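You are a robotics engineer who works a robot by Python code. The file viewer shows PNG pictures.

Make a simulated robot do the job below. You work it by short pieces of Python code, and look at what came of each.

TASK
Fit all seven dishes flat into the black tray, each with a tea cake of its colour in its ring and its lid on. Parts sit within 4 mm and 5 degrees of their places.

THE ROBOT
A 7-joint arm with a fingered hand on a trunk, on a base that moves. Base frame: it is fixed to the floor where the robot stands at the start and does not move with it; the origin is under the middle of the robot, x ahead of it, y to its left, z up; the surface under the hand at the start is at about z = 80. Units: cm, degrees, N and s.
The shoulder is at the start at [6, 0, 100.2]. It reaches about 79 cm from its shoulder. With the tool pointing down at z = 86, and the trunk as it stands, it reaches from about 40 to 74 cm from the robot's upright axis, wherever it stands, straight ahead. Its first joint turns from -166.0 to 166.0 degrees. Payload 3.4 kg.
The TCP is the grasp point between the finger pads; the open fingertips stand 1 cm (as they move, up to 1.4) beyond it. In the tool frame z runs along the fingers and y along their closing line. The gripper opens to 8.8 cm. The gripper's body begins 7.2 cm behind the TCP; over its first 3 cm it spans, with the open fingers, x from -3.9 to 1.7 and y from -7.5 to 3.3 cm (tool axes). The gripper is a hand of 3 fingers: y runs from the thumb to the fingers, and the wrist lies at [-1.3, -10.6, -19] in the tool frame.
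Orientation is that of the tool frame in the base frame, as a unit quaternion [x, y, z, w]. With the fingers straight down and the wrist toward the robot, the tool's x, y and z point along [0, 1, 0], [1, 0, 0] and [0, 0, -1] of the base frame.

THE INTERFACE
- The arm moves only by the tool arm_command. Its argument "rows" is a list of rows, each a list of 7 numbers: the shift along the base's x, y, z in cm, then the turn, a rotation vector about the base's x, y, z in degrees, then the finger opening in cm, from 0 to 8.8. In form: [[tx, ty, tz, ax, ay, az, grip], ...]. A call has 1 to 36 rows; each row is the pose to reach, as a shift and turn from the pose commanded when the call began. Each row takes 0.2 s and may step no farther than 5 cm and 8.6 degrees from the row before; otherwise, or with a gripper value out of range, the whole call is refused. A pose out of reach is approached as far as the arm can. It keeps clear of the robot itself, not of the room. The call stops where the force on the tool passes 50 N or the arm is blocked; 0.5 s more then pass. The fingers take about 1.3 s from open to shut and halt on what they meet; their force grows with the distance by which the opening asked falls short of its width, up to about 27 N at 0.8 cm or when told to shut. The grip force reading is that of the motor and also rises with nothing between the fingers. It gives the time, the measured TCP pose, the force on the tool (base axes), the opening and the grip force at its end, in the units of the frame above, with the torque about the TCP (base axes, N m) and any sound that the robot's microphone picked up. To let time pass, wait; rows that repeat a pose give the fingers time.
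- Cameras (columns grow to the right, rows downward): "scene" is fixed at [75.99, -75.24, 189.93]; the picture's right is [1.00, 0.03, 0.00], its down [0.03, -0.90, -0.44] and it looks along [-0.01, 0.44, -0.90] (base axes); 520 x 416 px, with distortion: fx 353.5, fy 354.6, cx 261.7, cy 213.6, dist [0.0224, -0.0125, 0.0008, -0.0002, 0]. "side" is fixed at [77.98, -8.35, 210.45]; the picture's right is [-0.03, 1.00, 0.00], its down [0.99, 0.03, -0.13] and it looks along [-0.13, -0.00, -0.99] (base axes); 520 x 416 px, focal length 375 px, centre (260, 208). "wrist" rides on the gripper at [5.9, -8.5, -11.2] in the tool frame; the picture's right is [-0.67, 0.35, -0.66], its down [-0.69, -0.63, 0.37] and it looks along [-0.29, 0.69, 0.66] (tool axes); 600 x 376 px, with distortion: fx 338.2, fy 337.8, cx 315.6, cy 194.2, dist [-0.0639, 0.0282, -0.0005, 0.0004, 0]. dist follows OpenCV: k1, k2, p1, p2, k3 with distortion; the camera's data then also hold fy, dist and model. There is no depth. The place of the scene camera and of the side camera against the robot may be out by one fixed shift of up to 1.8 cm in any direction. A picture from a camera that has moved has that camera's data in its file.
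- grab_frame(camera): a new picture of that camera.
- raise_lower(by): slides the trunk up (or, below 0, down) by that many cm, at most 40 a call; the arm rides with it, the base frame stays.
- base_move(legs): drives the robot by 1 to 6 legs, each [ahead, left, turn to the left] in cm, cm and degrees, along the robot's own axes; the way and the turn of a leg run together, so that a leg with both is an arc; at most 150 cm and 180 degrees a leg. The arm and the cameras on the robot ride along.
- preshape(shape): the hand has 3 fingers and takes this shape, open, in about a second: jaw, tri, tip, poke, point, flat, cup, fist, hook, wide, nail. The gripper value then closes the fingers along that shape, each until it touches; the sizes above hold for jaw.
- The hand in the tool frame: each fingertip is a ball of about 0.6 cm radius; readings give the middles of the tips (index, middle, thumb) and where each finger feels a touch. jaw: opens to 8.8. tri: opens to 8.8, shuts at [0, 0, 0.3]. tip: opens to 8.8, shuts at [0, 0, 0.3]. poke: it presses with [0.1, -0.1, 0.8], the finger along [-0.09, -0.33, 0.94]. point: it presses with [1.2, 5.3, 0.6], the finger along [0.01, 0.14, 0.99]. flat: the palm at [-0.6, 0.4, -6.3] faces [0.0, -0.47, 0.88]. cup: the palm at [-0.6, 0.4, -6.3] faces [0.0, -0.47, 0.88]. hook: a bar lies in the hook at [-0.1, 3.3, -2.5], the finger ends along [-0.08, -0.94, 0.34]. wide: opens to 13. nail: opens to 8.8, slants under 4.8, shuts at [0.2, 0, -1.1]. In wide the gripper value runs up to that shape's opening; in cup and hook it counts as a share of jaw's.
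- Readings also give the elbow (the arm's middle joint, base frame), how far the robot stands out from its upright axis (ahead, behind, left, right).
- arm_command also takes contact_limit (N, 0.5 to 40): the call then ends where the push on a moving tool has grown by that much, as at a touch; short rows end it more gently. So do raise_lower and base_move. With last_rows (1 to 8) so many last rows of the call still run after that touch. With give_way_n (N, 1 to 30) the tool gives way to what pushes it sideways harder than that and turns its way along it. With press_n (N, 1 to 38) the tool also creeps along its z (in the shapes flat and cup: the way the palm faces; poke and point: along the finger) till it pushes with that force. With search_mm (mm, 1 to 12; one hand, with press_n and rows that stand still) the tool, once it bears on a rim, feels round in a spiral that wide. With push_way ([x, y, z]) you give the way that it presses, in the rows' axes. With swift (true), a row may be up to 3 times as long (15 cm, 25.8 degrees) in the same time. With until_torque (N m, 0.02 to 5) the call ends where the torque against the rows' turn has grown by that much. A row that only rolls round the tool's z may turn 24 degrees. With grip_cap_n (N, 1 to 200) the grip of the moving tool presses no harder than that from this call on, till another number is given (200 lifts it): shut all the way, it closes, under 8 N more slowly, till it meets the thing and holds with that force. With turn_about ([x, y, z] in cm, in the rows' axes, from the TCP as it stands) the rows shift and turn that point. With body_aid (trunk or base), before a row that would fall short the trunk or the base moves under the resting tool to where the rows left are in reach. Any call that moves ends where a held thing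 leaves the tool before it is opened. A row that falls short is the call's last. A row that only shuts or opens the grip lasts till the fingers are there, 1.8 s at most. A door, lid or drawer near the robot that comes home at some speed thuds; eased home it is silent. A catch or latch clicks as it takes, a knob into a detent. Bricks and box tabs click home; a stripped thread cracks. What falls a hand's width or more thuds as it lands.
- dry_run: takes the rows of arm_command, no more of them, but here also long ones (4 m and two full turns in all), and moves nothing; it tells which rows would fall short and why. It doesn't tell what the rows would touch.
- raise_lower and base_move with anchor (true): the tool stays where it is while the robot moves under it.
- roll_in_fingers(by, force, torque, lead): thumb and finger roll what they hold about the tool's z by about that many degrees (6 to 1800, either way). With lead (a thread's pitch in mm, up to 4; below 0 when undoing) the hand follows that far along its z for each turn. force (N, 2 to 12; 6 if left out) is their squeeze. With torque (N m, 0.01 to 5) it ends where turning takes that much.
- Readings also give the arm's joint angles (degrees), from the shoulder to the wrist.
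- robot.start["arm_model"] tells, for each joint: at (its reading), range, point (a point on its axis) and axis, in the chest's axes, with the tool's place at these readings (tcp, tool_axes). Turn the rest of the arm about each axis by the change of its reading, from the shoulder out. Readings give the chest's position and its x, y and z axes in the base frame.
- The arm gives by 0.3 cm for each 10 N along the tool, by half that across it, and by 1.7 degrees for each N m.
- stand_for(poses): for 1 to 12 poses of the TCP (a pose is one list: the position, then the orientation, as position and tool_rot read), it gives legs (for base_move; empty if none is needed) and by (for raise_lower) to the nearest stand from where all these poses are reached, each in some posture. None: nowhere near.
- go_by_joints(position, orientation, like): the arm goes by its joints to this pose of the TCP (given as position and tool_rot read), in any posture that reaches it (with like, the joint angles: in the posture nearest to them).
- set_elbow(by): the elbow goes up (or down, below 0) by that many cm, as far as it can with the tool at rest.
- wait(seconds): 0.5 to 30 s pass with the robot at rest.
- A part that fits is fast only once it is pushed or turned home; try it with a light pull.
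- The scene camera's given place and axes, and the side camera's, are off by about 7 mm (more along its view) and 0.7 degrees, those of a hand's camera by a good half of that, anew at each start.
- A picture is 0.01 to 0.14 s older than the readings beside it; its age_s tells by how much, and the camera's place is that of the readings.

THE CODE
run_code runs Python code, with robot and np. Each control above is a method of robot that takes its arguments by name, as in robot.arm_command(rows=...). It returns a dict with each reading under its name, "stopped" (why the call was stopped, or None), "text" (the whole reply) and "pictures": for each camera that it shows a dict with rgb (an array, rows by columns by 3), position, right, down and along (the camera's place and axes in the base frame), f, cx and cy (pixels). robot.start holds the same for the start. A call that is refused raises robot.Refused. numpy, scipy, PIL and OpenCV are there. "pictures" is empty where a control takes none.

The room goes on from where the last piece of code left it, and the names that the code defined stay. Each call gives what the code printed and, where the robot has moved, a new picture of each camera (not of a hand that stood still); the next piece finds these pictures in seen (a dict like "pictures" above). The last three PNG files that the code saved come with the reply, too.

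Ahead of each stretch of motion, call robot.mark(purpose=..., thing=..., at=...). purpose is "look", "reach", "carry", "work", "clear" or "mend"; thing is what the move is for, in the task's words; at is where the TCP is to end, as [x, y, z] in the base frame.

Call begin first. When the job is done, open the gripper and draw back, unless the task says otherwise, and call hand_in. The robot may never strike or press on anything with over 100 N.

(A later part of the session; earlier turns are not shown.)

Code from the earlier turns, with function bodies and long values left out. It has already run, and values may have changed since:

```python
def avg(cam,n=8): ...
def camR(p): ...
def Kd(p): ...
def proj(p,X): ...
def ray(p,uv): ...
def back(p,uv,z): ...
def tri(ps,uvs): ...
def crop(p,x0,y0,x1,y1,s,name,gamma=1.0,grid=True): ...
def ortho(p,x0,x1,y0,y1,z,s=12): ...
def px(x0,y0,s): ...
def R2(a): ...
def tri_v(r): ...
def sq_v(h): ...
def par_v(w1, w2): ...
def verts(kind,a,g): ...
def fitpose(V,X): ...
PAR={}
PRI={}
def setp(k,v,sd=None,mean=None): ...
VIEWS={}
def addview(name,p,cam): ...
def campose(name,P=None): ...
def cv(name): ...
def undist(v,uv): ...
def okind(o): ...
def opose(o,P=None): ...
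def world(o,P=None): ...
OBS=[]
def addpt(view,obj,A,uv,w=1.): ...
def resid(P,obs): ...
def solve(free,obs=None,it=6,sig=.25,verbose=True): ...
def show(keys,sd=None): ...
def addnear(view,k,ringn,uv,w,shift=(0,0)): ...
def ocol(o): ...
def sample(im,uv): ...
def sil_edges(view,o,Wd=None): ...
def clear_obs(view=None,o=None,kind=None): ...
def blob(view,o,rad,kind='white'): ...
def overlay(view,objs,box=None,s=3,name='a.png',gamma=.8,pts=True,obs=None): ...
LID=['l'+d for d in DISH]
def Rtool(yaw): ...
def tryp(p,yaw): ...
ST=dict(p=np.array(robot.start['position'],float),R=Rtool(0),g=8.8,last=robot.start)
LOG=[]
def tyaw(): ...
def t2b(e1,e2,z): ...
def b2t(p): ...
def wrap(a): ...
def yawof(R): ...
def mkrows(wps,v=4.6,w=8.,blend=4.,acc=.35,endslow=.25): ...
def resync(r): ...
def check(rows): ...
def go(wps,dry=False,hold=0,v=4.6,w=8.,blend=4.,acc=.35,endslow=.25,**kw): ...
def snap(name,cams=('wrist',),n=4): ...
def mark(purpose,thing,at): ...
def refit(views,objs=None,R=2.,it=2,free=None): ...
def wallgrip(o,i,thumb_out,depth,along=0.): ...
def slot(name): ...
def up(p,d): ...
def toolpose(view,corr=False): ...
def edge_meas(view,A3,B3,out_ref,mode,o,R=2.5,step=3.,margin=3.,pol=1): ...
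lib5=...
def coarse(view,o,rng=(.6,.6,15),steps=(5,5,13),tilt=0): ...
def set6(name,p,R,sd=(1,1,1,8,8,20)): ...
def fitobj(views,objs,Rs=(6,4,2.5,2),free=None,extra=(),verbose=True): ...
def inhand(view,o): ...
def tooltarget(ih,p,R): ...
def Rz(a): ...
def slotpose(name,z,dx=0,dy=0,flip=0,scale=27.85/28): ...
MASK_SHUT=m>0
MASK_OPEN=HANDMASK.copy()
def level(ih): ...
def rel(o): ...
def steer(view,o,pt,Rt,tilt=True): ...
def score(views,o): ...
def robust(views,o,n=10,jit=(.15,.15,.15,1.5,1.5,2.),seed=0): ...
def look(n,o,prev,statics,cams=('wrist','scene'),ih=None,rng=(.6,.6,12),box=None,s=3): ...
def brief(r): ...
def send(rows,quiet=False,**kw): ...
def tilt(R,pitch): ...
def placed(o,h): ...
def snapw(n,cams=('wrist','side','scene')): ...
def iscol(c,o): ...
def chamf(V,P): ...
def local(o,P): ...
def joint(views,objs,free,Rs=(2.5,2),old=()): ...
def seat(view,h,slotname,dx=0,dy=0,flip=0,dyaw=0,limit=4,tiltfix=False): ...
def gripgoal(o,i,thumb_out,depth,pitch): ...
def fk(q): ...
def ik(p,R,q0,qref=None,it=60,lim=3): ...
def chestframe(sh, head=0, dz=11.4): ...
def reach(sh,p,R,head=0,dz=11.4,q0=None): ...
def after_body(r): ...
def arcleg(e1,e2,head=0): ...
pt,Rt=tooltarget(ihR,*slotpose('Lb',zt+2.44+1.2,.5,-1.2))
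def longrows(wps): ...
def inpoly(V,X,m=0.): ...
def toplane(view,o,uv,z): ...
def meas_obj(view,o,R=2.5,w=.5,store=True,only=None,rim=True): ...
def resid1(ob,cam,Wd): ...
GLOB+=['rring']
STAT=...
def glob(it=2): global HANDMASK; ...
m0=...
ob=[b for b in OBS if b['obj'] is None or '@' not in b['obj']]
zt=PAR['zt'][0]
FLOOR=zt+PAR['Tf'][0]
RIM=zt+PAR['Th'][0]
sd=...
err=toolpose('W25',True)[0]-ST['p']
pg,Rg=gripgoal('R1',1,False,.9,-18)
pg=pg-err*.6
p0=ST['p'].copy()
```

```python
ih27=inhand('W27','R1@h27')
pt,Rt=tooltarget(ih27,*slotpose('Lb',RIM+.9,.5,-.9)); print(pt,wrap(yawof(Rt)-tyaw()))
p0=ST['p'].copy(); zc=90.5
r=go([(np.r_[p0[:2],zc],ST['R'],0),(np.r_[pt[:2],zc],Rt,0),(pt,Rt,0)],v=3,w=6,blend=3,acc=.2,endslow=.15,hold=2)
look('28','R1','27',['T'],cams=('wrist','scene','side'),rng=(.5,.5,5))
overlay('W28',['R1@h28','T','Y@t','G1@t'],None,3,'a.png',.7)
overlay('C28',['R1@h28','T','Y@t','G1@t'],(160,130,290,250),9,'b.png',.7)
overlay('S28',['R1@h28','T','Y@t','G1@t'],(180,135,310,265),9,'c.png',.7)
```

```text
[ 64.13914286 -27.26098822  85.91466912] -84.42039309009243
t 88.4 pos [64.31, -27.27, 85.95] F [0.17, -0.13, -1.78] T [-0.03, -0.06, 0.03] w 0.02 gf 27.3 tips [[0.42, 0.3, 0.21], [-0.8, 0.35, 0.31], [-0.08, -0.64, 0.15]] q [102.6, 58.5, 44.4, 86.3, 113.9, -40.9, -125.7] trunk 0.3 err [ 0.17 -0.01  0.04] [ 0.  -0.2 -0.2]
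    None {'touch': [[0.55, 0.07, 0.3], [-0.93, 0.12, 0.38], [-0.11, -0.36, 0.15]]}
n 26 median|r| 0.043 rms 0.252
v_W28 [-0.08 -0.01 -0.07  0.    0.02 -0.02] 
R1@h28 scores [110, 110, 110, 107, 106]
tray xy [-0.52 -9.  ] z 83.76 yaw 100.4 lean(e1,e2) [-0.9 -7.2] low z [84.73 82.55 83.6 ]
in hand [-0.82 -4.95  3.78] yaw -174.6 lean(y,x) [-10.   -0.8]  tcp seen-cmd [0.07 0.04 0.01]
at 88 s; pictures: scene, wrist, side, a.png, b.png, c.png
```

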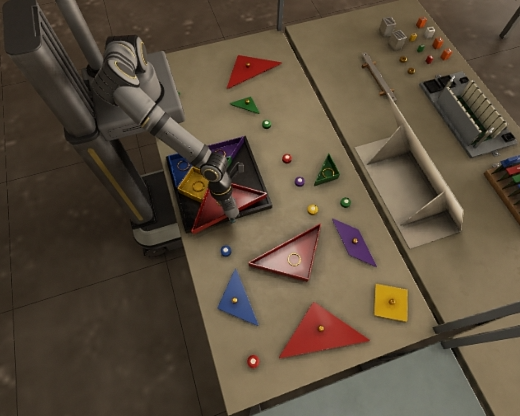

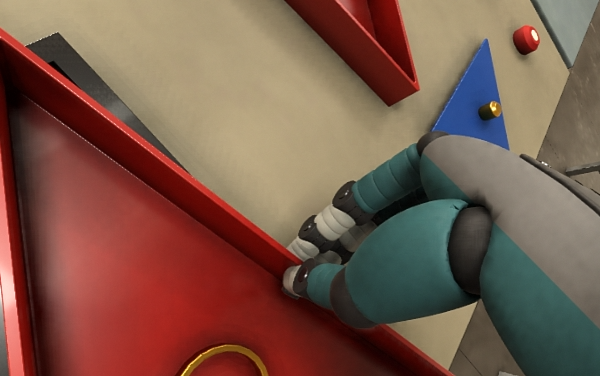

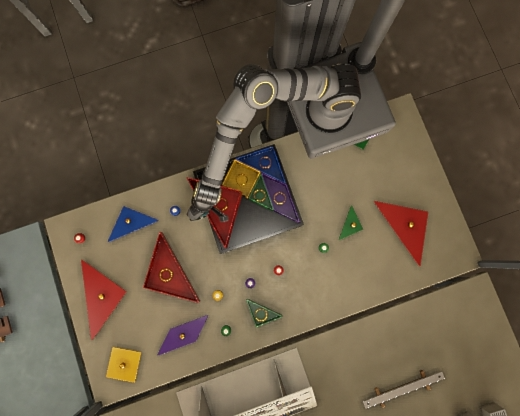

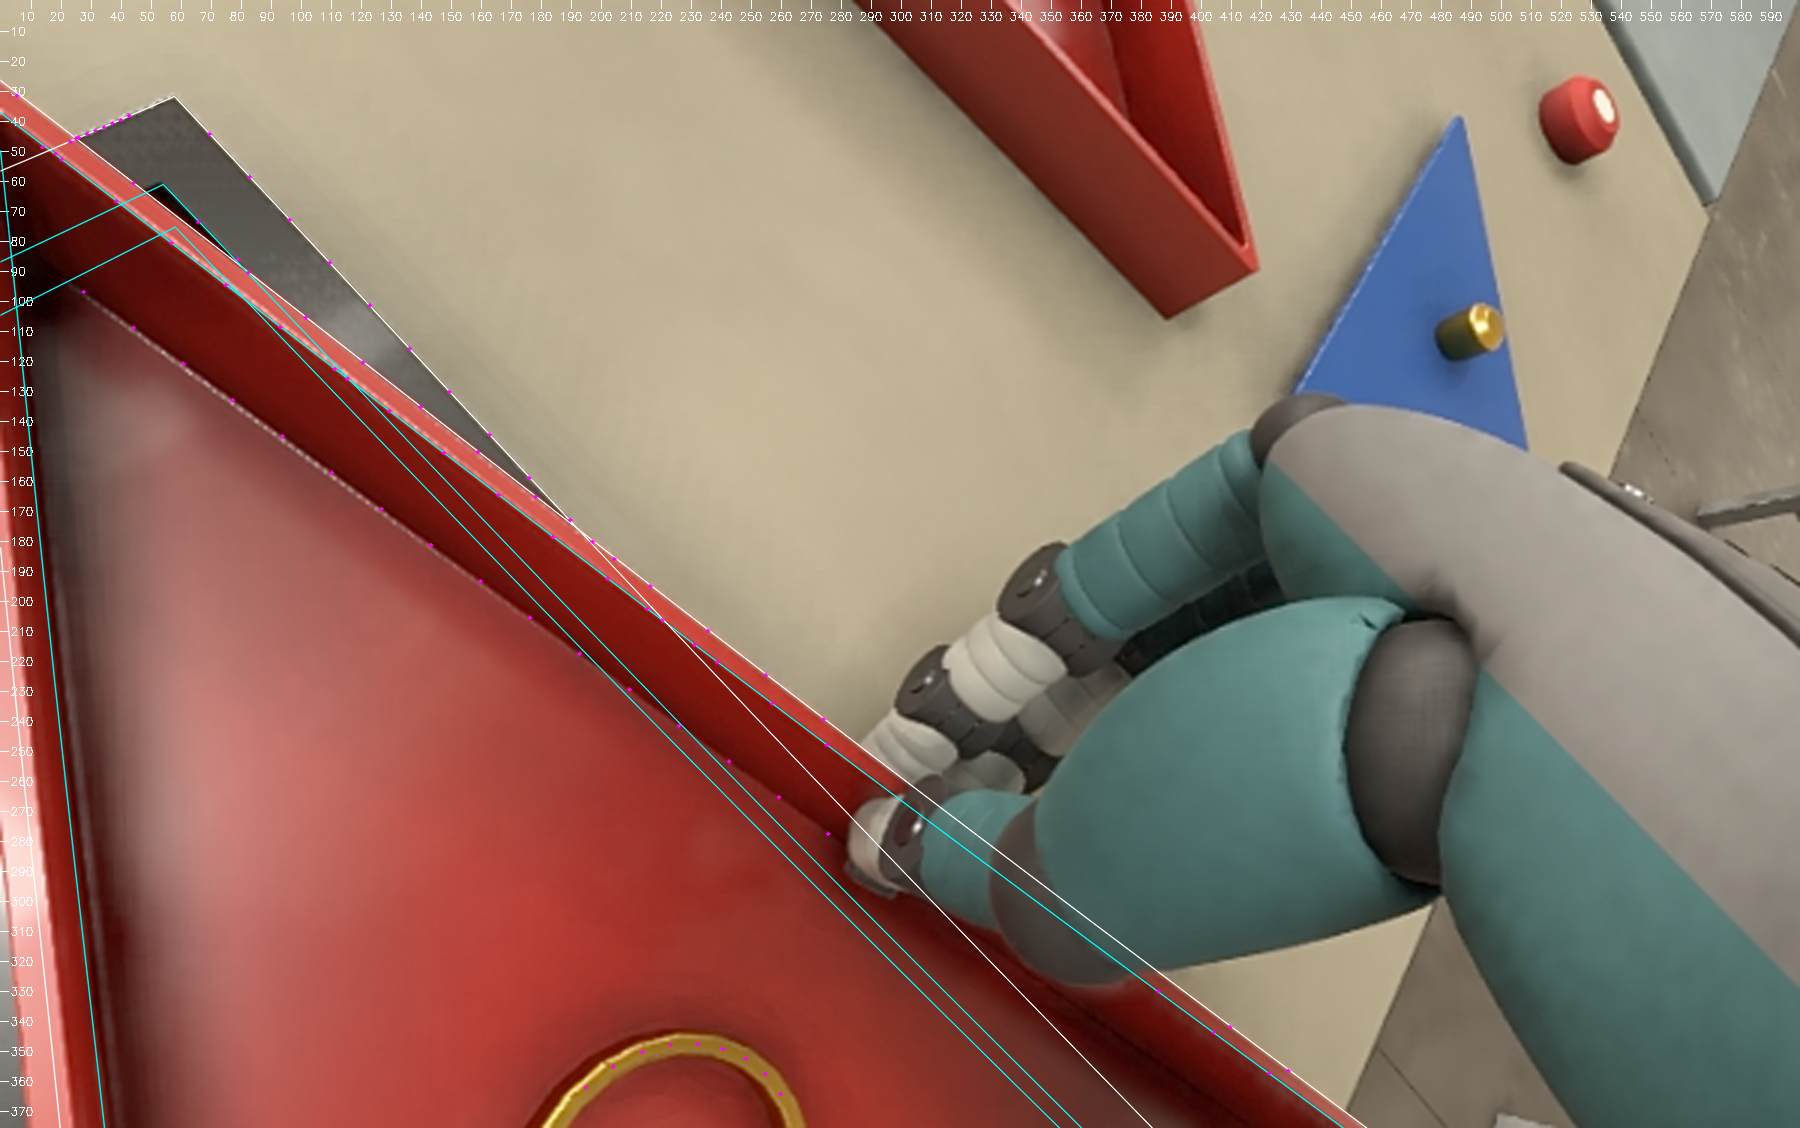

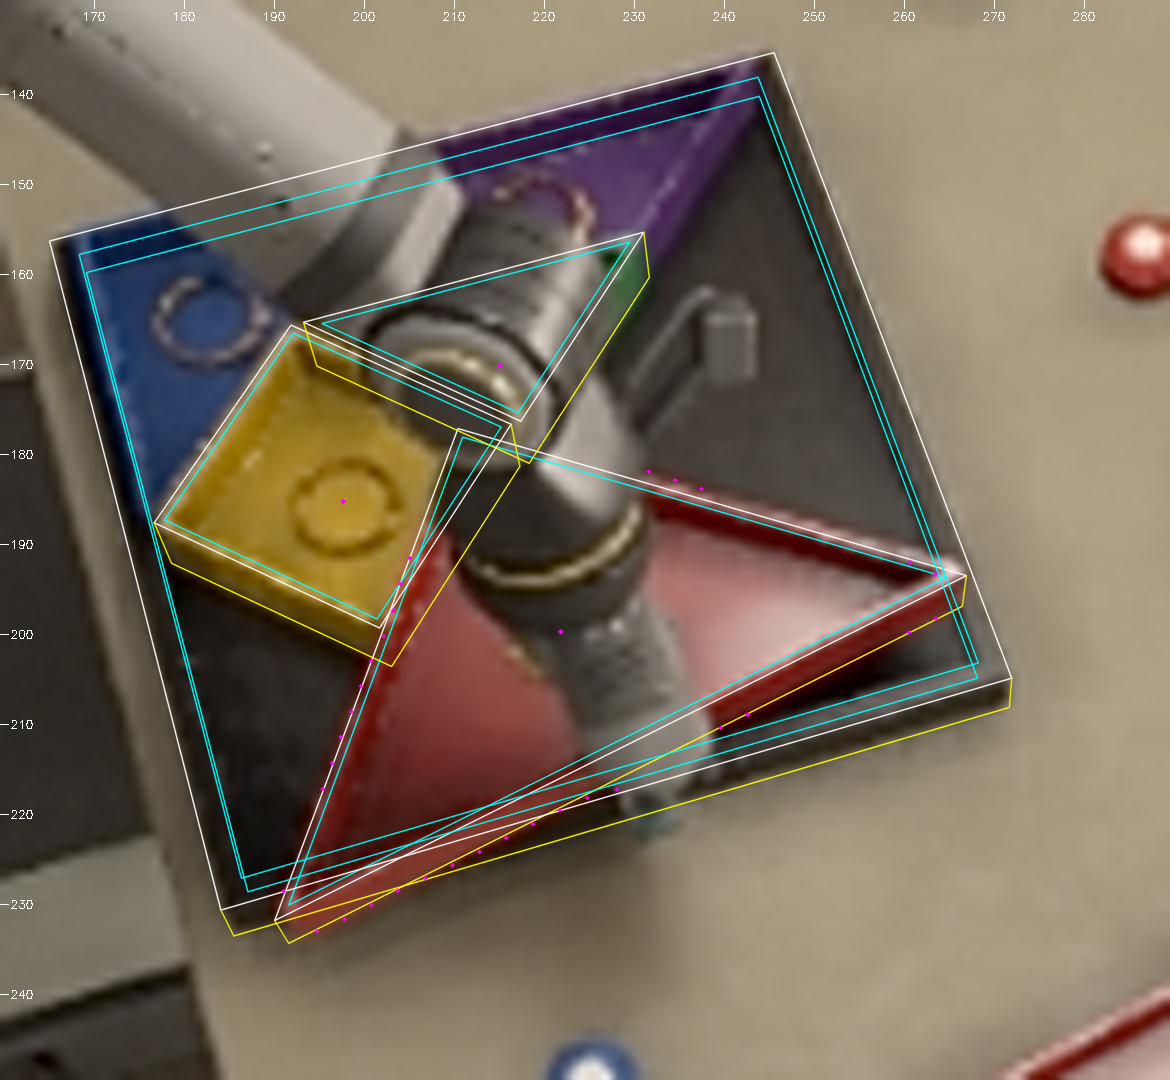

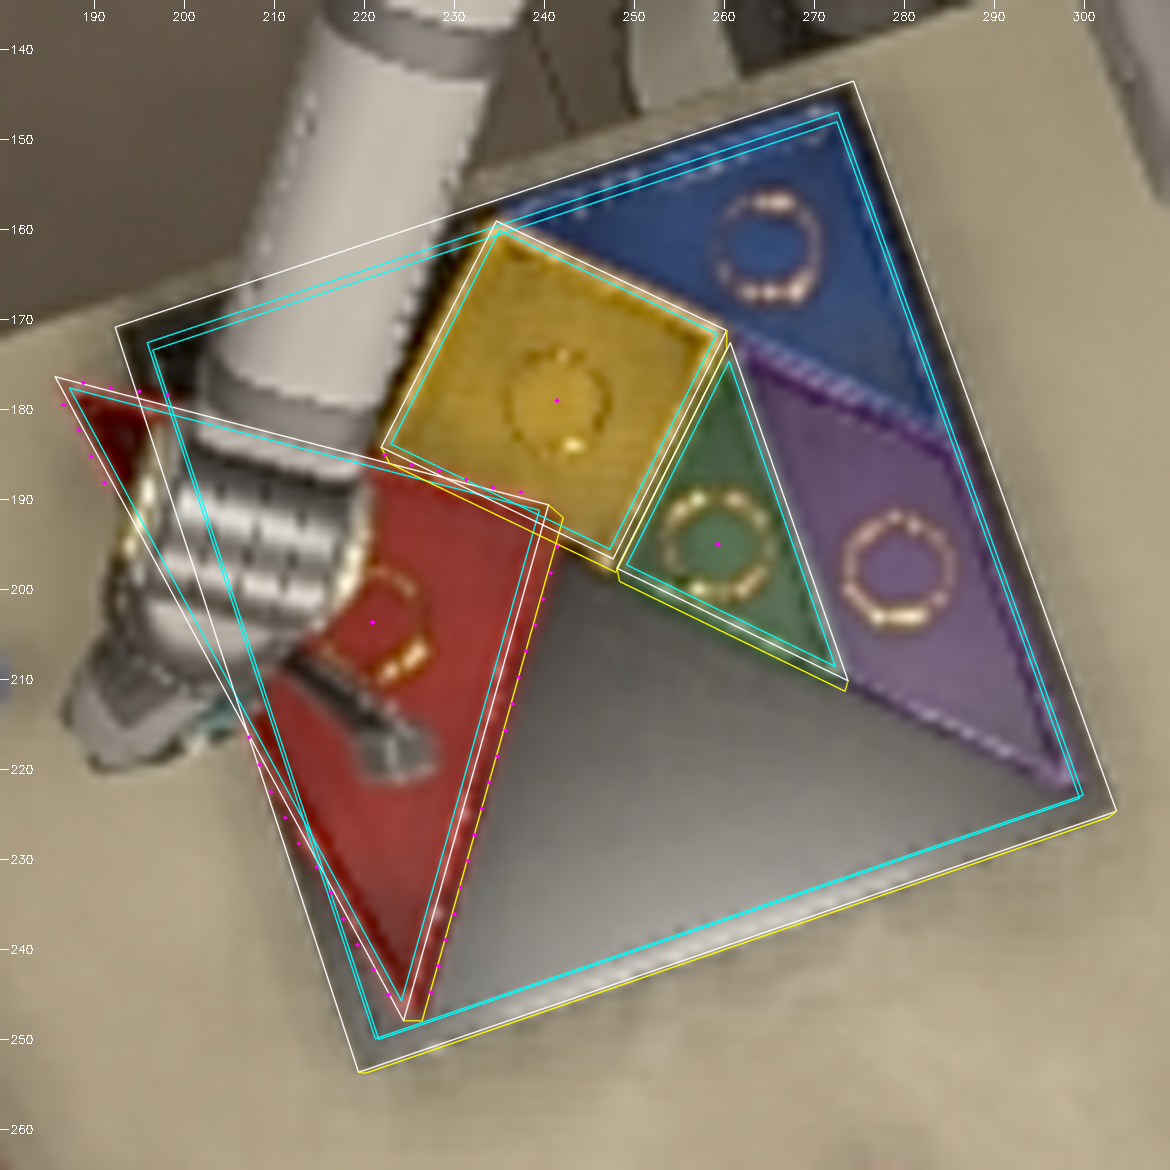

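```python
import inspect
snapw('28b')
v=VIEWS['W28b']; print(v.keys())
from PIL import Image
overlay('W28',['R1@h28','T','Y@t','G1@t','P@t','B@t'],None,2,'a.png',.7)
print([k for k in VIEWS][-8:])
print(ST['p'],ST['g'])
print(ST['last']['text'])
```

```text
dict_keys(['position', 'right', 'down', 'along', 'f', 'cx', 'cy', 'fy', 'dist', 'model', 'age_s', 'rgb', 'sd', 'reading', 'tcp', 'tR', 'cmd', 'cam', 'R0', 'name'])
['C27', 'S27', 'W28', 'C28', 'S28', 'W28b', 'S28b', 'C28b']
[ 64.139 -27.261  85.915] 0.0
t: 88.4
position: [64.31, -27.27, 85.95]
tool_rot: [0.963, 0.226, -0.028, -0.145]
force: [-0.3, -0.8, -1.4]
mean force: [0.17, -0.13, -1.78]
ft_torque: [-0.03, -0.06, 0.03]
grip_width: 0.02
grasp_force: 27.3
shape: jaw
fingertips: [[0.42, 0.3, 0.21], [-0.8, 0.35, 0.31], [-0.08, -0.64, 0.15]]
touch: [[0.55, 0.07, 0.3], [-0.93, 0.12, 0.38], [-0.11, -0.36, 0.15]]
joint angles: [102.6, 58.5, 44.4, 86.3, 113.9, -40.9, -125.7]
elbow: [37.17, -10.96, 123.08]
joints allow a turn about the tool's z of: [80.0, -30.0]
trunk travel left (down, up): [-58.7, 0.3]
robot x, y, heading: [25.33, 9.58, 21.5]
stands out: [29.5, 26.1, 28.0, 54.0]
chest position: [25.63, 9.48, 111.48]
chest axes: [[0.9308, 0.3656, 0.0007], [-0.3656, 0.9308, 0.0005], [-0.0005, -0.0007, 1.0]]
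at 88 s; pictures: a.png
```

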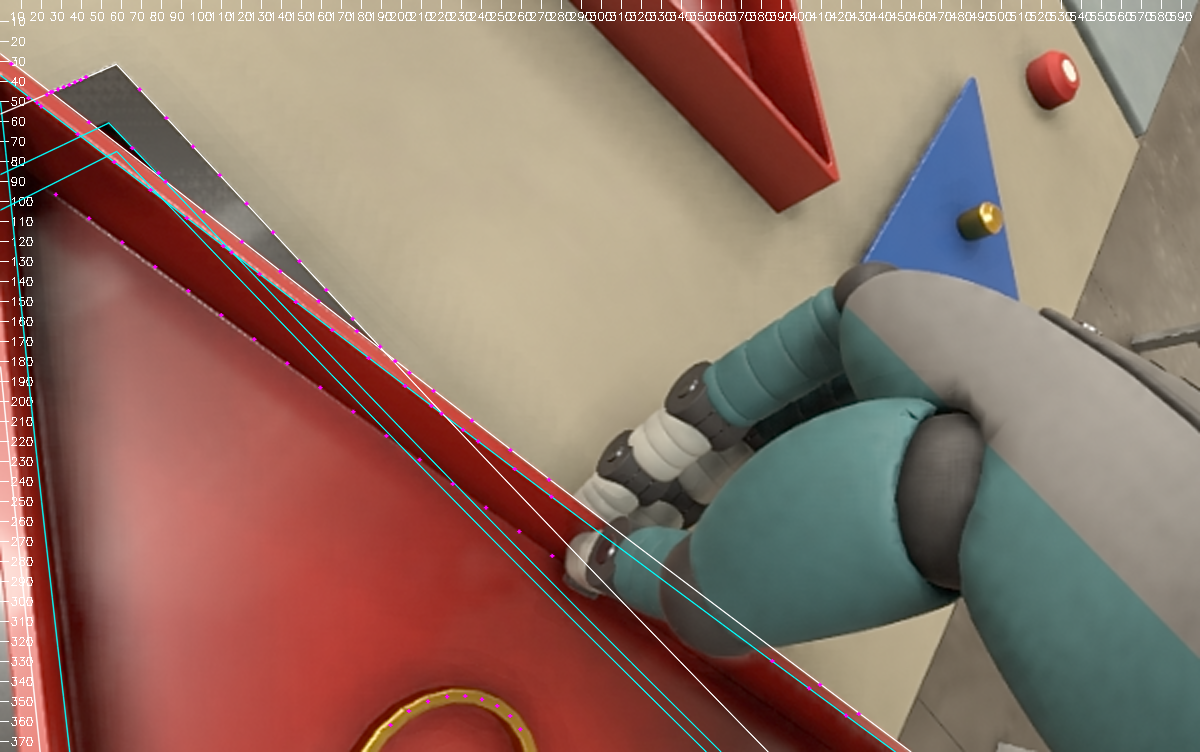

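```python
objs=['R1@h28','T','Y@t','G1@t','P@t','B@t']
overlay('C28b',objs,(150,130,290,250),8,'a.png',.7)
Image.fromarray(VIEWS['S28b']['rgb'].astype(np.uint8)).resize((1040,832)).save('b.png')
Image.fromarray(VIEWS['C28b']['rgb'].astype(np.uint8)).resize((1040,832)).save('c.png')
print(rel('R1@h28'))
```

```text
('tray xy', array([-0.52, -9.  ]), 'z', np.float64(83.76), 'yaw', np.float64(100.4), 'lean(e1,e2)', array([-0.9, -7.2]), 'low z', array([84.73, 82.55, 83.6 ]))
at 88 s; pictures: a.png, b.png, c.png
```

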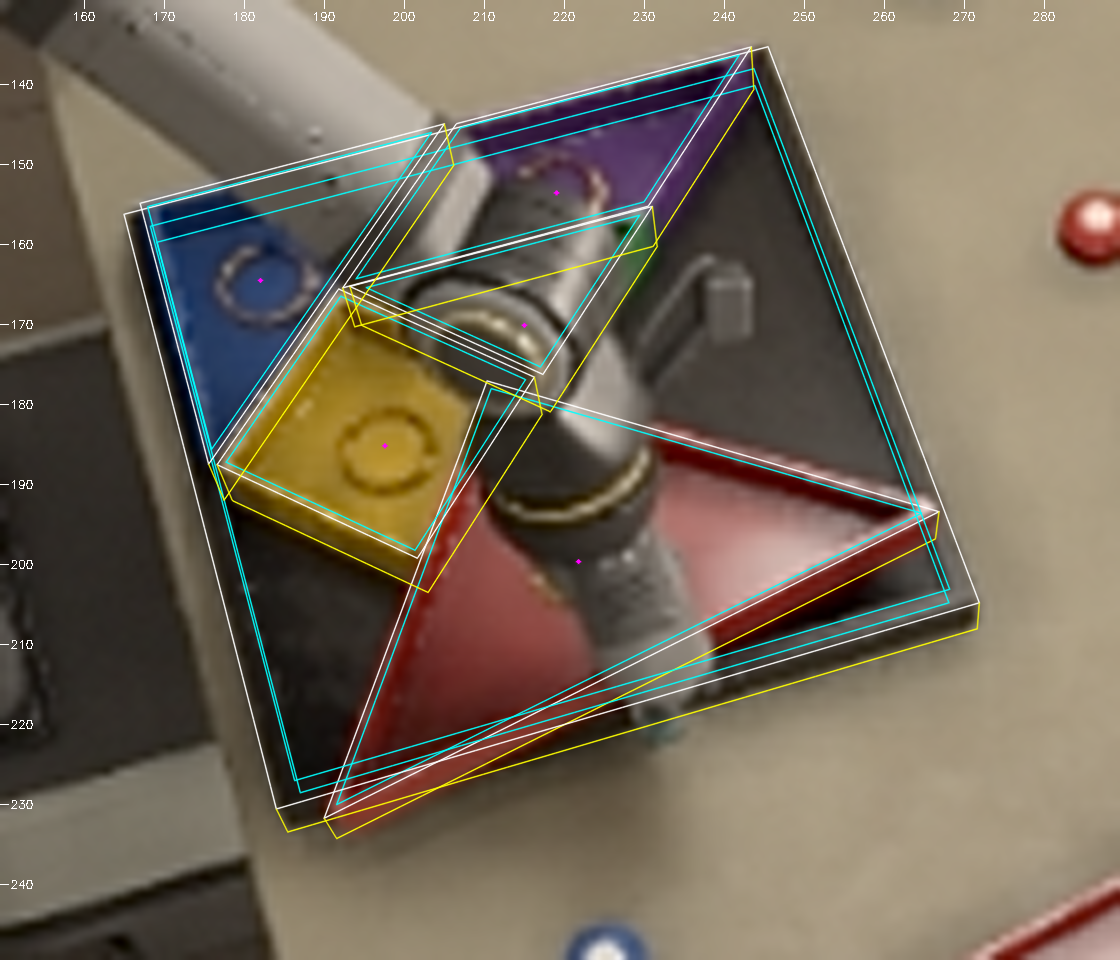

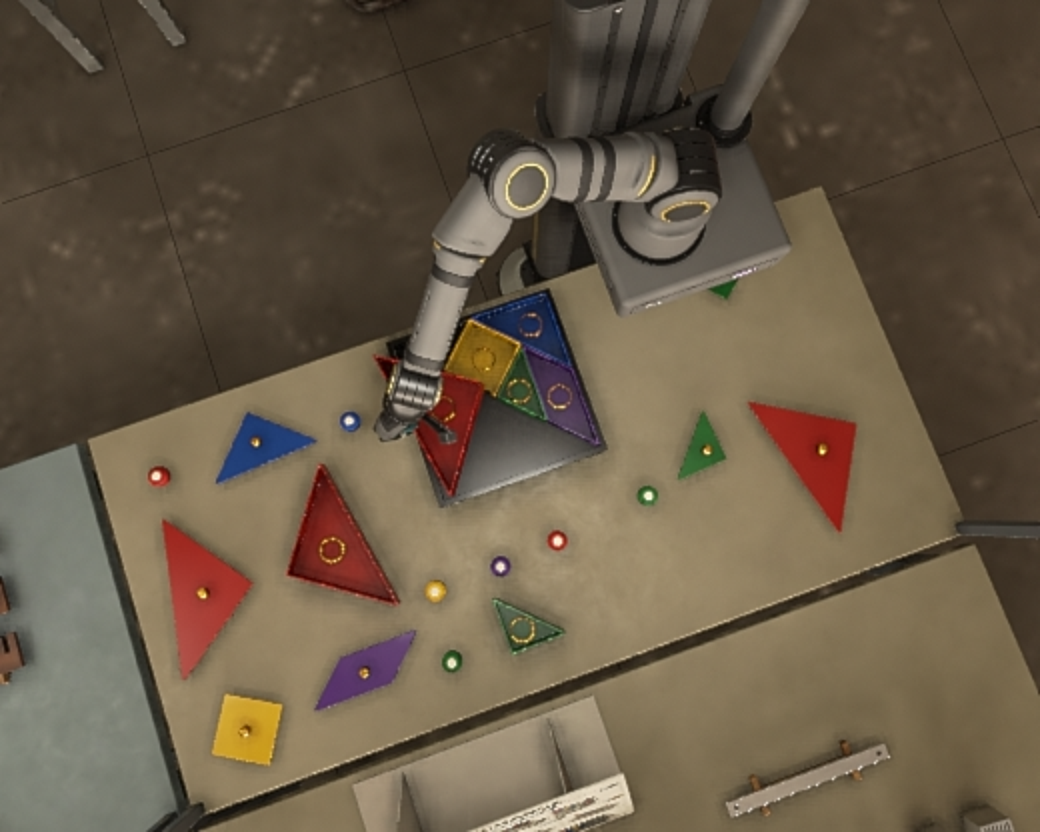

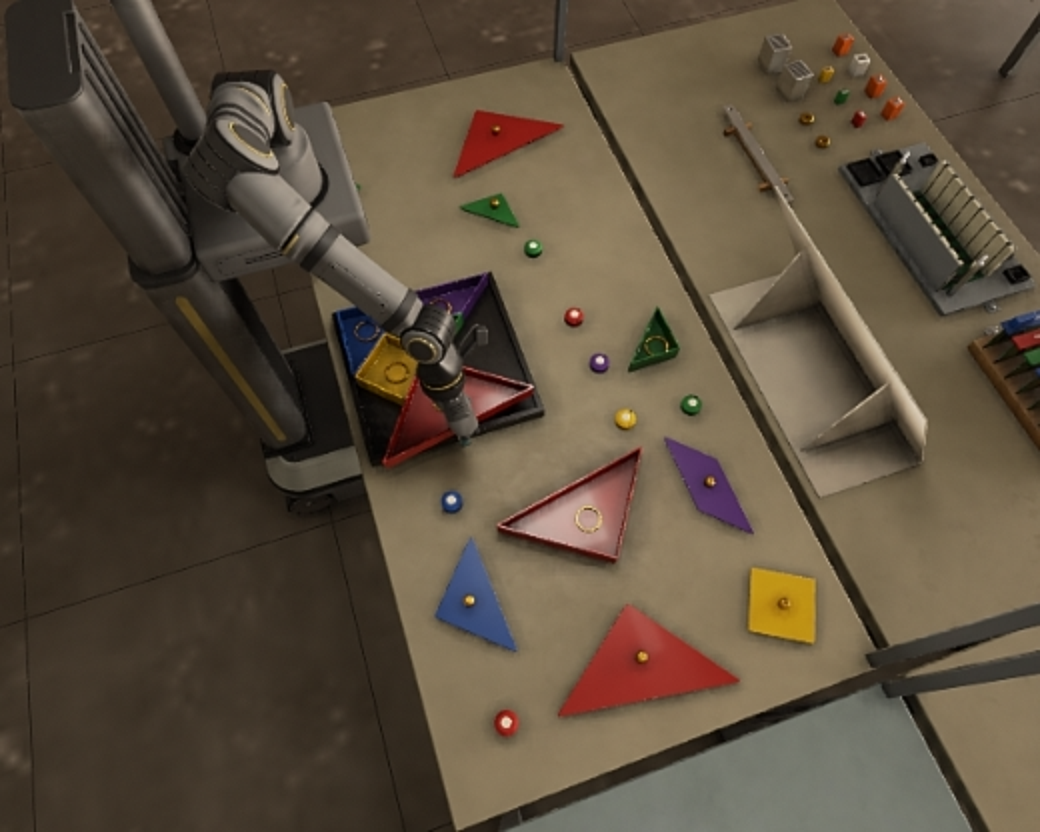

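```python
p0,R0=ST['p'].copy(),ST['R'].copy()
pt,Rt=slotpose('Lb',FLOOR,0.4,-0.3)
p1,R1_=steer('W28','R1@h28',pt,Rt,tilt=False)
p1[2]=p0[2]+0.9
print((p1-p0).round(2), b2t(p1[:2]), yawof(R1_)-tyaw() if callable(yawof) else None)
mark('carry','large red dish',p1)
r=go([(up(p0,.8),R0,0,.5),(p1,R1_,0)],v=1.0,w=2.5,hold=2)
h=look('29','R1','28',['T','R2','lB'],cams=('wrist','scene','side'))
```

```text
[-0.27  0.33  0.9 ] [  0.5673954  -14.36617351] -94.8533369722737
t 90.4 pos [63.94, -26.98, 86.8] F [0.02, -0.04, -1.87] T [-0.12, -0.03, 0.05] w 0.02 gf 26.7 tips [[0.54, 0.4, 0.33], [-1.03, 0.22, 0.23], [0.41, -0.51, 0.17]] q [100.6, 55.2, 42.1, 88.3, 114.1, -42.6, -113.7] trunk 0.3 err [ 0.08 -0.05 -0.02] [-0.3 -0.1  0.2]
    None {'touch': [[0.51, 0.23, 0.3], [-0.75, -0.11, 0.51], [0.27, -0.25, 0.1]]}
n 103 median|r| 0.054 rms 0.088
v_W29 [-0.2  -0.1  -0.21 -0.08  0.11  0.06] 
R1@h29 scores [124, 124, 103, 80, 33]
tray xy [ 2.66 -8.85] z 84.31 yaw 71.2 lean(e1,e2) [ 1.5 -1.2] low z [84.4  84.67 83.82]
in hand [ 1.24 -4.67  4.06] yaw 165.7 lean(y,x) [-15.7   2.2]  tcp seen-cmd [0.33 0.12 0.01]
at 90 s; pictures: scene, wrist, side, a.png
```

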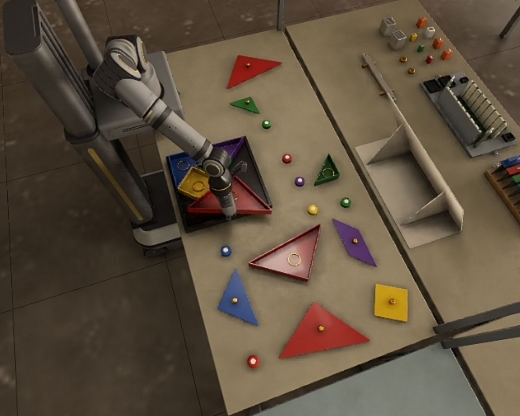

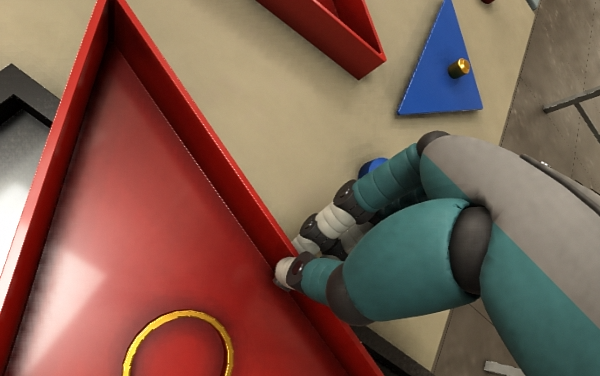

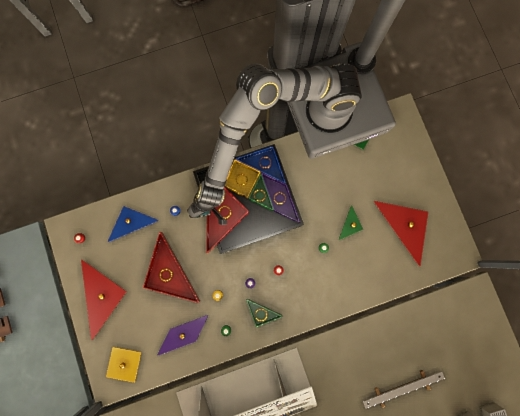

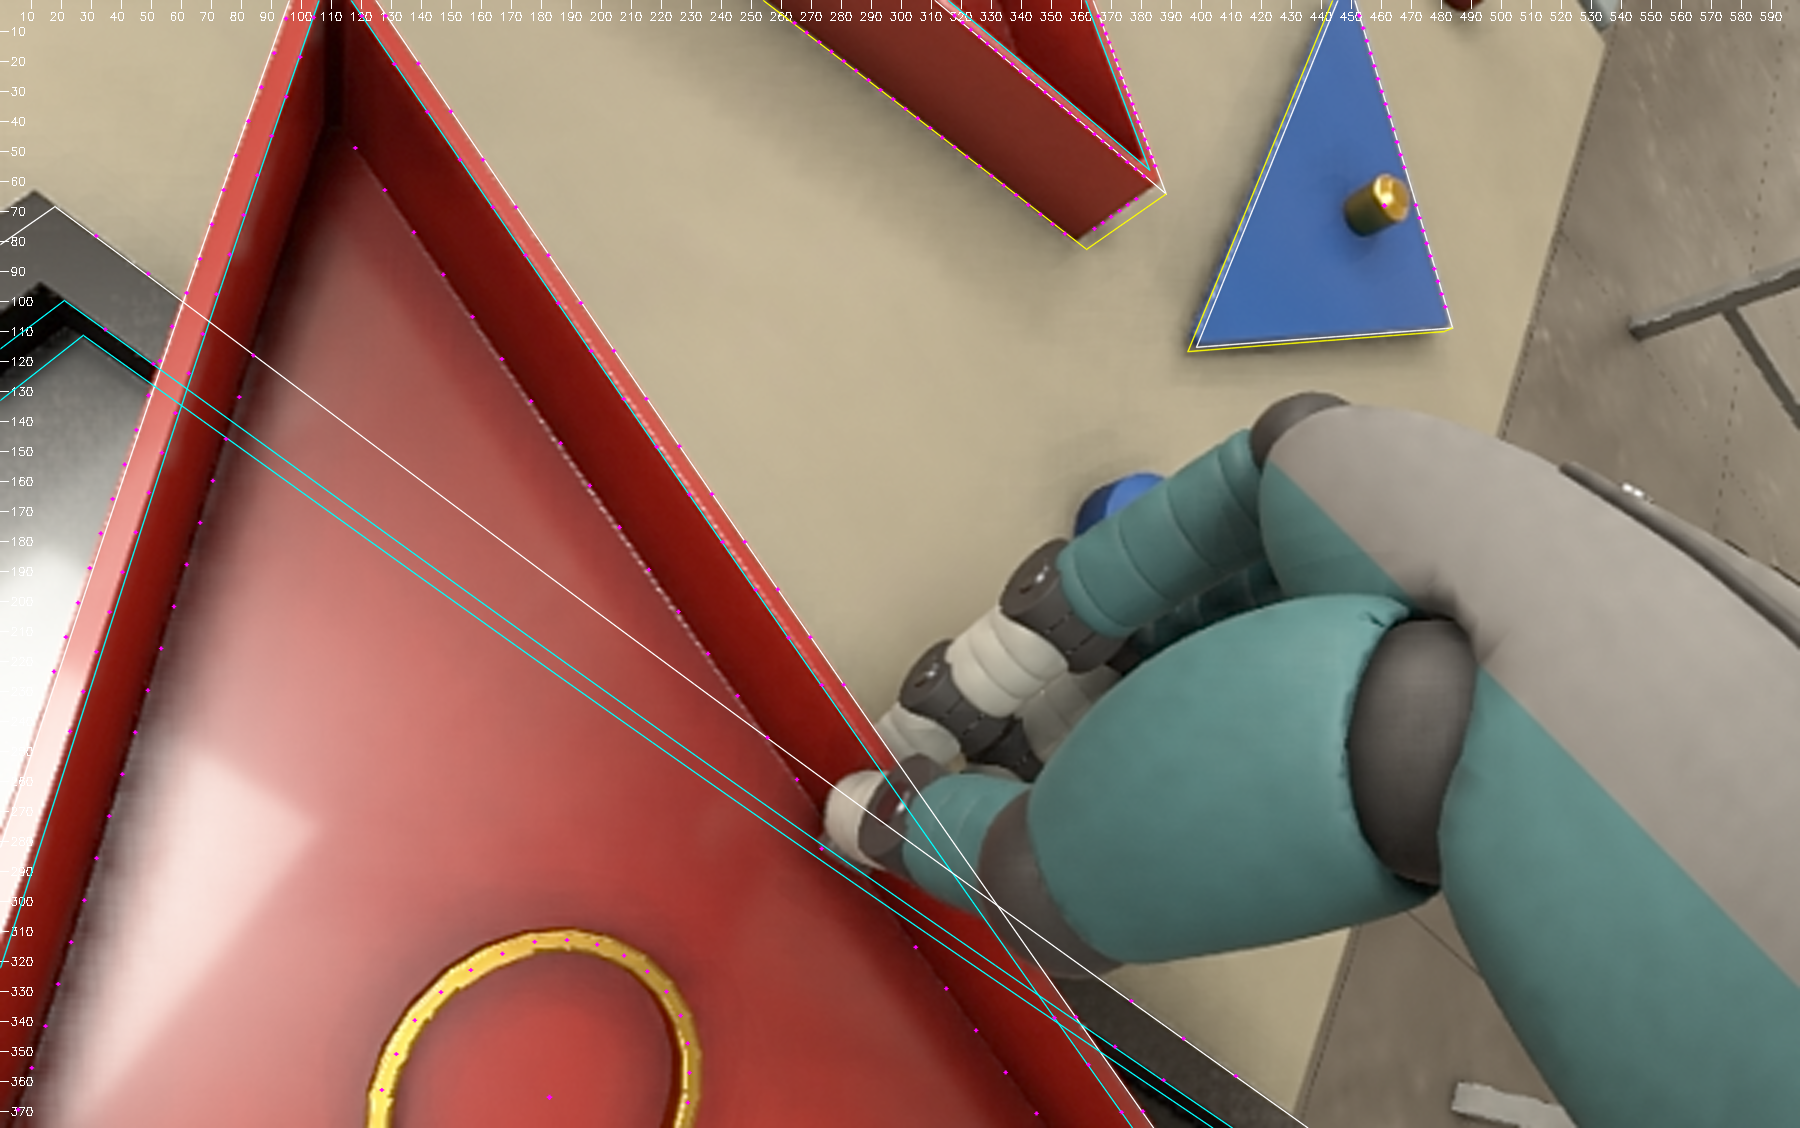

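```python
objs=['R1@h29','T','Y@t','G1@t','P@t','B@t']
overlay('C29',objs,(150,130,290,250),8,'a.png',.7)
overlay('S29',objs,(180,135,310,265),8,'b.png',.7)
for L in LOG[-7:]:
    print(L['t'],L['position'],L['fingertips'],L['touch'],L['grip_width'],L['grasp_force'],L.get('mean force'),L['ft_torque'])
```

```text
Traceback (most recent call last):
  File "code57", line 6, in <module>
    print(L['t'],L['position'],L['fingertips'],L['touch'],L['grip_width'],L['grasp_force'],L.get('mean force'),L['ft_torque'])
                                               ~^^^^^^^^^
KeyError: 'touch'
at 90 s; pictures: a.png, b.png
```

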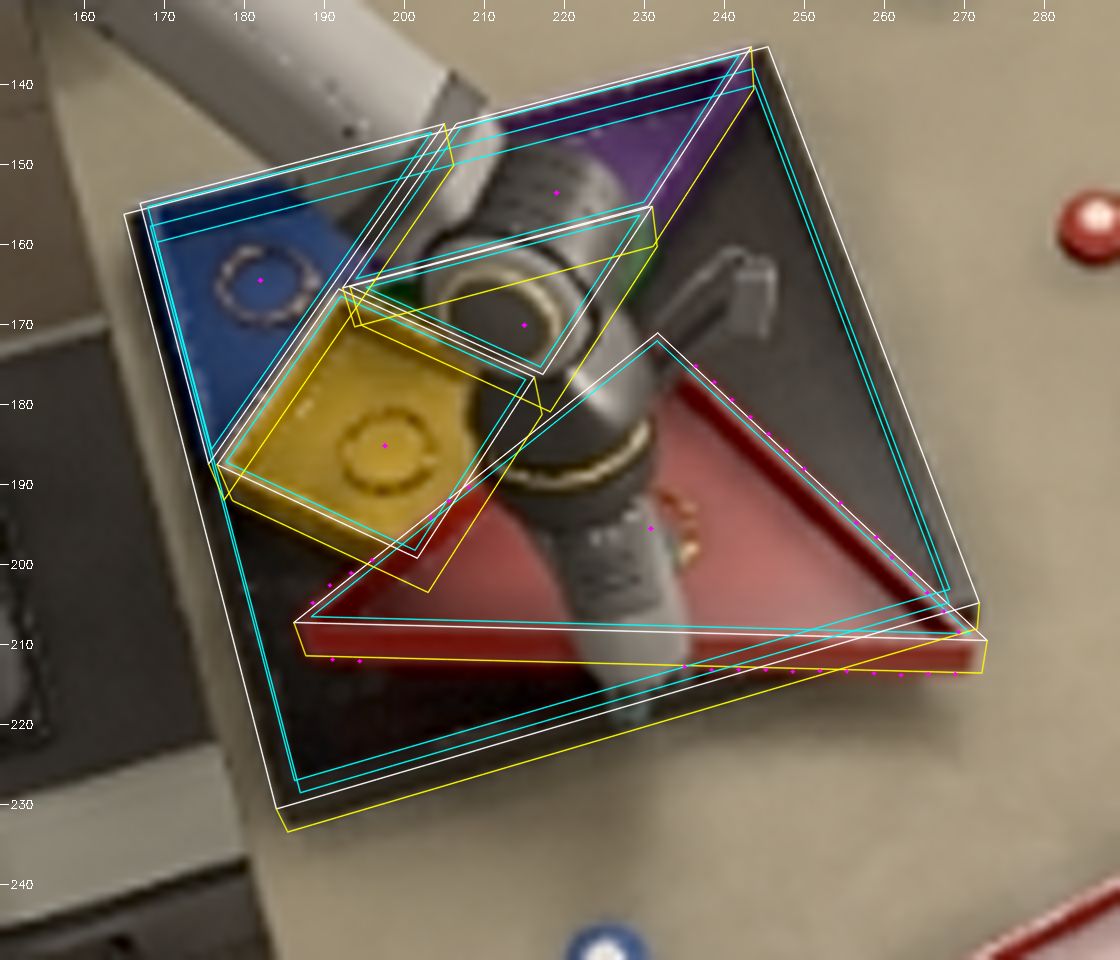

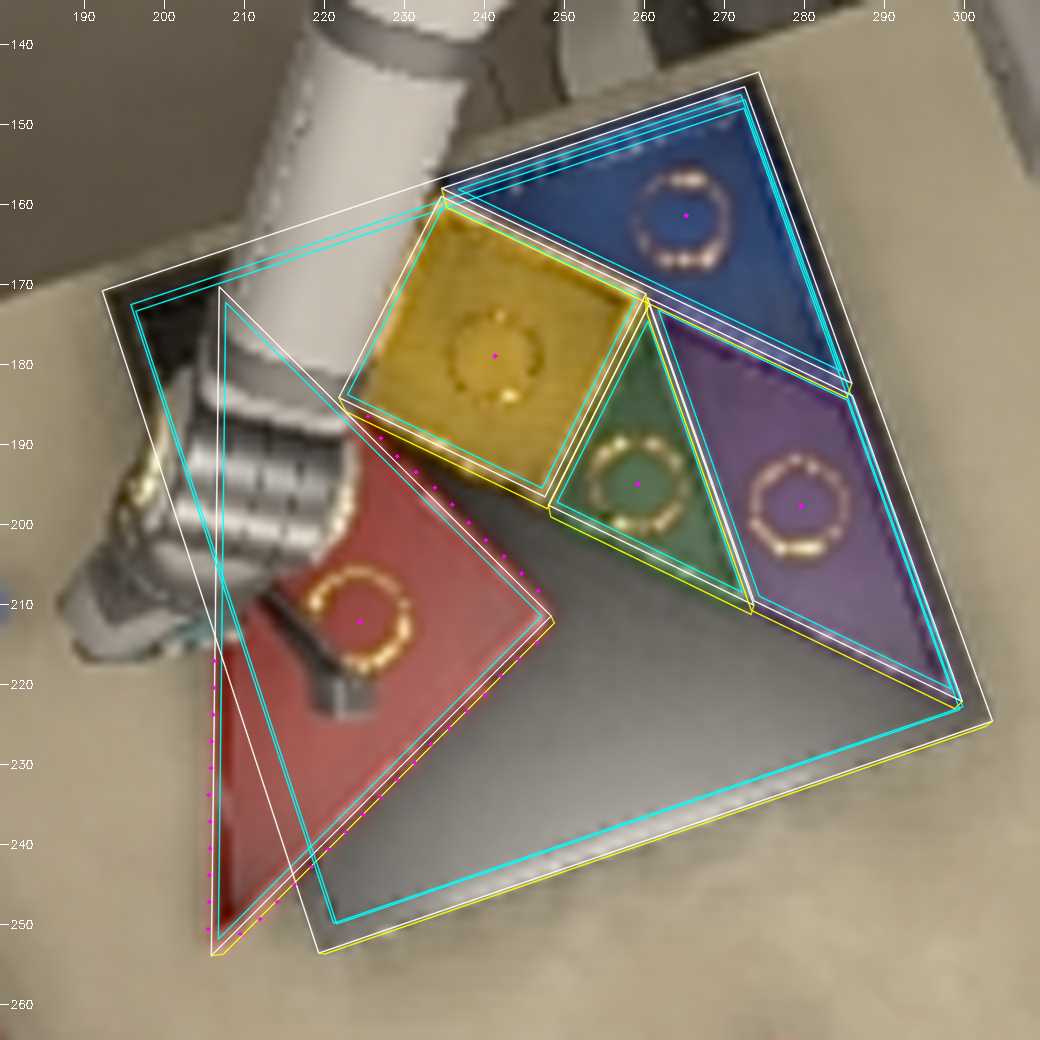

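```python
for L in LOG[-22:]:
    print(L['t'],L['position'],L['fingertips'],L.get('touch'),L['grip_width'],L['grasp_force'],L.get('mean force'),L['ft_torque'])
for n in ['26','27','28','29']:
    k='R1@h'+n
    if k in PAR:
        ih=inhand('W'+n,k); Rl=Rtool(0)@ih[1]
        print(n,ih[0].round(2),round(np.degrees(np.arctan2(Rl[1,0]-Rl[0,1],Rl[0,0]+Rl[1,1])),1),np.degrees(Rl[:2,2]).round(1))
```

```text
38.5 [34.03, 39.74, 86.21] [[0.53, 1.73, 0.27], [-0.94, 1.9, 0.34], [0.0, -1.87, 0.22]] None 2.62 0.1 None [0.0, 0.01, 0.01]
39.8 [33.6, 39.62, 82.8] [[0.53, 1.73, 0.27], [-0.94, 1.9, 0.34], [0.0, -1.87, 0.22]] None 2.62 0.1 None [0.01, 0.03, -0.01]
41.7 [33.61, 39.63, 82.78] [[0.5, 0.45, 0.24], [-0.64, 0.49, 0.3], [0.11, -0.48, 0.25]] [[0.49, 0.22, 0.25], [-0.62, 0.11, 0.17], [-0.02, -0.22, 0.15]] 0.02 26.6 [0.0, -0.11, 0.13] [0.01, -0.02, 0.01]
48.1 [43.34, -4.19, 86.48] [[0.5, 0.45, 0.24], [-0.98, 0.39, 0.35], [-0.01, -0.57, 0.22]] [[0.46, 0.15, 0.22], [-1.0, 0.09, 0.11], [-0.03, -0.23, 0.24]] 0.02 27.4 [0.29, -0.24, -0.7] [0.01, 0.04, -0.02]
49.4 [44.36, -3.71, 85.89] [[0.5, 0.45, 0.24], [-0.98, 0.39, 0.35], [-0.01, -0.57, 0.22]] [[0.37, 0.21, 0.15], [-1.03, 0.13, 0.13], [-0.03, -0.31, 0.28]] 0.02 27.1 [-0.16, -0.02, -0.78] [0.03, 0.0, 0.02]
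51.8 [44.68, -4.18, 84.0] [[0.5, 0.45, 0.24], [-0.98, 0.39, 0.35], [-0.01, -0.57, 0.22]] [[0.54, 0.2, 0.2], [-0.95, 0.13, 0.25], [-0.07, -0.28, 0.3]] 0.02 27.2 None [0.04, 0.0, -0.01]
53.0 [44.67, -4.19, 83.99] [[0.54, 1.11, 0.34], [-1.05, 1.12, 0.37], [-0.02, -1.07, 0.24]] [None, None, [0.16, -1.33, 0.98]] 1.05 0.1 [0.09, 0.02, 0.95] [0.02, 0.01, -0.01]
56.7 [60.79, 11.41, 85.91] [[0.51, 1.83, 0.31], [-0.91, 1.92, 0.45], [0.03, -1.96, 0.27]] None 2.36 0.0 None [0.0, -0.01, -0.01]
57.8 [60.98, 11.72, 82.62] [[0.51, 1.83, 0.31], [-0.91, 1.92, 0.45], [0.03, -1.96, 0.27]] None 2.36 0.1 None [0.01, 0.0, 0.0]
59.2 [60.99, 11.69, 82.58] [[0.54, 0.44, 0.38], [-0.93, 0.44, 0.33], [-0.08, -0.55, 0.19]] [[0.43, 0.2, 0.26], [-0.92, 0.07, 0.4], [-0.03, -0.24, 0.22]] 0.0 27.1 [0.07, 0.17, 0.22] [0.0, -0.01, 0.03]
63.3 [56.94, -19.67, 86.14] [[0.44, 0.35, 0.3], [-0.72, 0.45, 0.27], [0.06, -0.49, 0.27]] [[0.52, 0.26, 0.35], [-0.82, 0.06, 0.38], [0.14, -0.2, 0.27]] 0.0 26.7 [-0.04, -0.13, -1.1] [0.0, -0.05, 0.03]
64.9 [56.01, -18.33, 84.23] [[0.59, 0.44, 0.22], [-0.96, 0.39, 0.22], [0.0, -0.53, 0.25]] [[0.5, 0.3, 0.39], [-0.98, 0.1, 0.33], [-0.04, -0.19, 0.27]] 0.0 26.6 None [-0.03, -0.05, -0.01]
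66.9 [56.12, -18.02, 83.86] [[0.47, 0.39, 0.29], [-0.82, 0.46, 0.27], [0.0, -0.53, 0.25]] [[0.47, 0.19, 0.25], [-0.81, 0.09, 0.36], [-0.01, -0.19, 0.22]] 0.0 27.2 None [-0.01, -0.01, 0.0]
68.2 [56.13, -18.06, 83.68] [[0.47, 1.63, 0.38], [-0.82, 1.51, 0.31], [0.02, -1.71, 0.36]] None 1.89 0.0 [0.4, 0.13, 0.35] [0.01, -0.03, 0.02]
70.2 [55.94, -17.95, 95.01] [[0.47, 1.63, 0.38], [-0.82, 1.51, 0.31], [0.02, -1.71, 0.36]] None 1.91 0.0 None [-0.01, 0.01, -0.04]
72.4 [84.38, 13.26, 95.0] [[0.47, 1.63, 0.38], [-0.82, 1.51, 0.31], [0.02, -1.71, 0.36]] None 1.91 0.0 None [0.01, 0.0, -0.02]
77.6 [79.42, 19.97, 86.18] [[0.5, 1.8, 0.31], [-0.91, 1.85, 0.29], [-0.08, -1.93, 0.32]] None 2.41 0.1 None [0.0, -0.02, -0.03]
78.7 [79.53, 19.8, 82.81] [[0.5, 1.8, 0.31], [-0.91, 1.85, 0.29], [-0.08, -1.93, 0.32]] None 2.41 0.1 None [0.01, 0.0, 0.05]
80.4 [79.52, 19.82, 82.77] [[0.5, 0.41, 0.28], [-1.18, 0.29, 0.17], [0.03, -0.68, 0.22]] [[0.48, 0.14, 0.32], [-1.39, 0.07, 0.56], [0.06, -0.26, 0.1]] 0.02 27.3 [-0.01, -0.15, 0.07] [-0.08, 0.09, 0.0]
82.4 [79.57, 19.85, 86.72] [[0.5, 0.41, 0.28], [-1.12, 0.39, 0.2], [0.03, -0.68, 0.22]] [[0.49, 0.17, 0.41], [-1.29, 0.01, 0.44], [0.01, -0.26, 0.09]] 0.02 26.7 [-0.1, -0.35, -1.79] [-0.03, 0.07, 0.0]
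88.4 [64.31, -27.27, 85.95] [[0.42, 0.3, 0.21], [-0.8, 0.35, 0.31], [-0.08, -0.64, 0.15]] [[0.55, 0.07, 0.3], [-0.93, 0.12, 0.38], [-0.11, -0.36, 0.15]] 0.02 27.3 [0.17, -0.13, -1.78] [-0.03, -0.06, 0.03]
90.4 [63.94, -26.98, 86.8] [[0.54, 0.4, 0.33], [-1.03, 0.22, 0.23], [0.41, -0.51, 0.17]] [[0.51, 0.23, 0.3], [-0.75, -0.11, 0.51], [0.27, -0.25, 0.1]] 0.02 26.7 [0.02, -0.04, -1.87] [-0.12, -0.03, 0.05]
26 [ 0.07 -4.76  4.01] 177.2 [-16.6   0.5]
27 [ 0.32 -4.74  4.02] 174.5 [-16.8   0.4]
28 [-0.82 -4.95  3.78] -174.6 [-10.   -0.8]
29 [ 1.24 -4.67  4.06] 165.7 [-15.7   2.2]
at 90 s; pictures: none, as the robot has not moved
```

```python
pt,Rt=slotpose('Lb',83.05,0.3,0.15,-0.5)
p1,R1_=steer('W29','R1@h29',pt,Rt,tilt=True)
p0,R0=ST['p'].copy(),ST['R'].copy()
print((p1-p0).round(2),b2t(p1[:2]))
mark('carry','large red dish',p1)
wps=[(p1,R1_,0)]
r=go(wps,v=.6,w=2.0,hold=2)
h=look('30','R1','29',['T','R2','lB'],cams=('wrist','scene','side'))
```

```text
[-0.79  0.34 -1.19] [ -0.04478207 -13.76192351]
t 93.3 pos [63.2, -26.59, 85.65] F [0.58, -0.03, -1.98] T [-0.08, -0.06, -0.05] w 0.02 gf 26.9 tips [[0.35, 0.54, 0.32], [-0.9, 0.39, 0.19], [0.14, -0.48, 0.2]] q [107.6, 57.9, 46.7, 91.3, 112.9, -36.1, -133.4] trunk 0.3 err [0.12 0.   0.03] [-0.1 -0.1  0.1]
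    None {'touch': [[0.5, 0.28, 0.3], [-0.7, 0.03, 0.5], [0.08, -0.26, 0.07]]}
n 137 median|r| 0.195 rms 0.226
v_W30 [-0.09  0.28 -0.09 -0.56  0.08  0.26] 
R1@h30 scores [147, 147, 147, 147, 147]
tray xy [-0.03 -7.95] z 83.19 yaw 91.3 lean(e1,e2) [-2.6 -2.1] low z [83.47 82.36 83.62]
in hand [ 1.22 -4.71  3.95] yaw 167.4 lean(y,x) [-14.1  -0.8]  tcp seen-cmd [0.06 0.08 0.04]
at 93 s; pictures: scene, wrist, side, a.png
```

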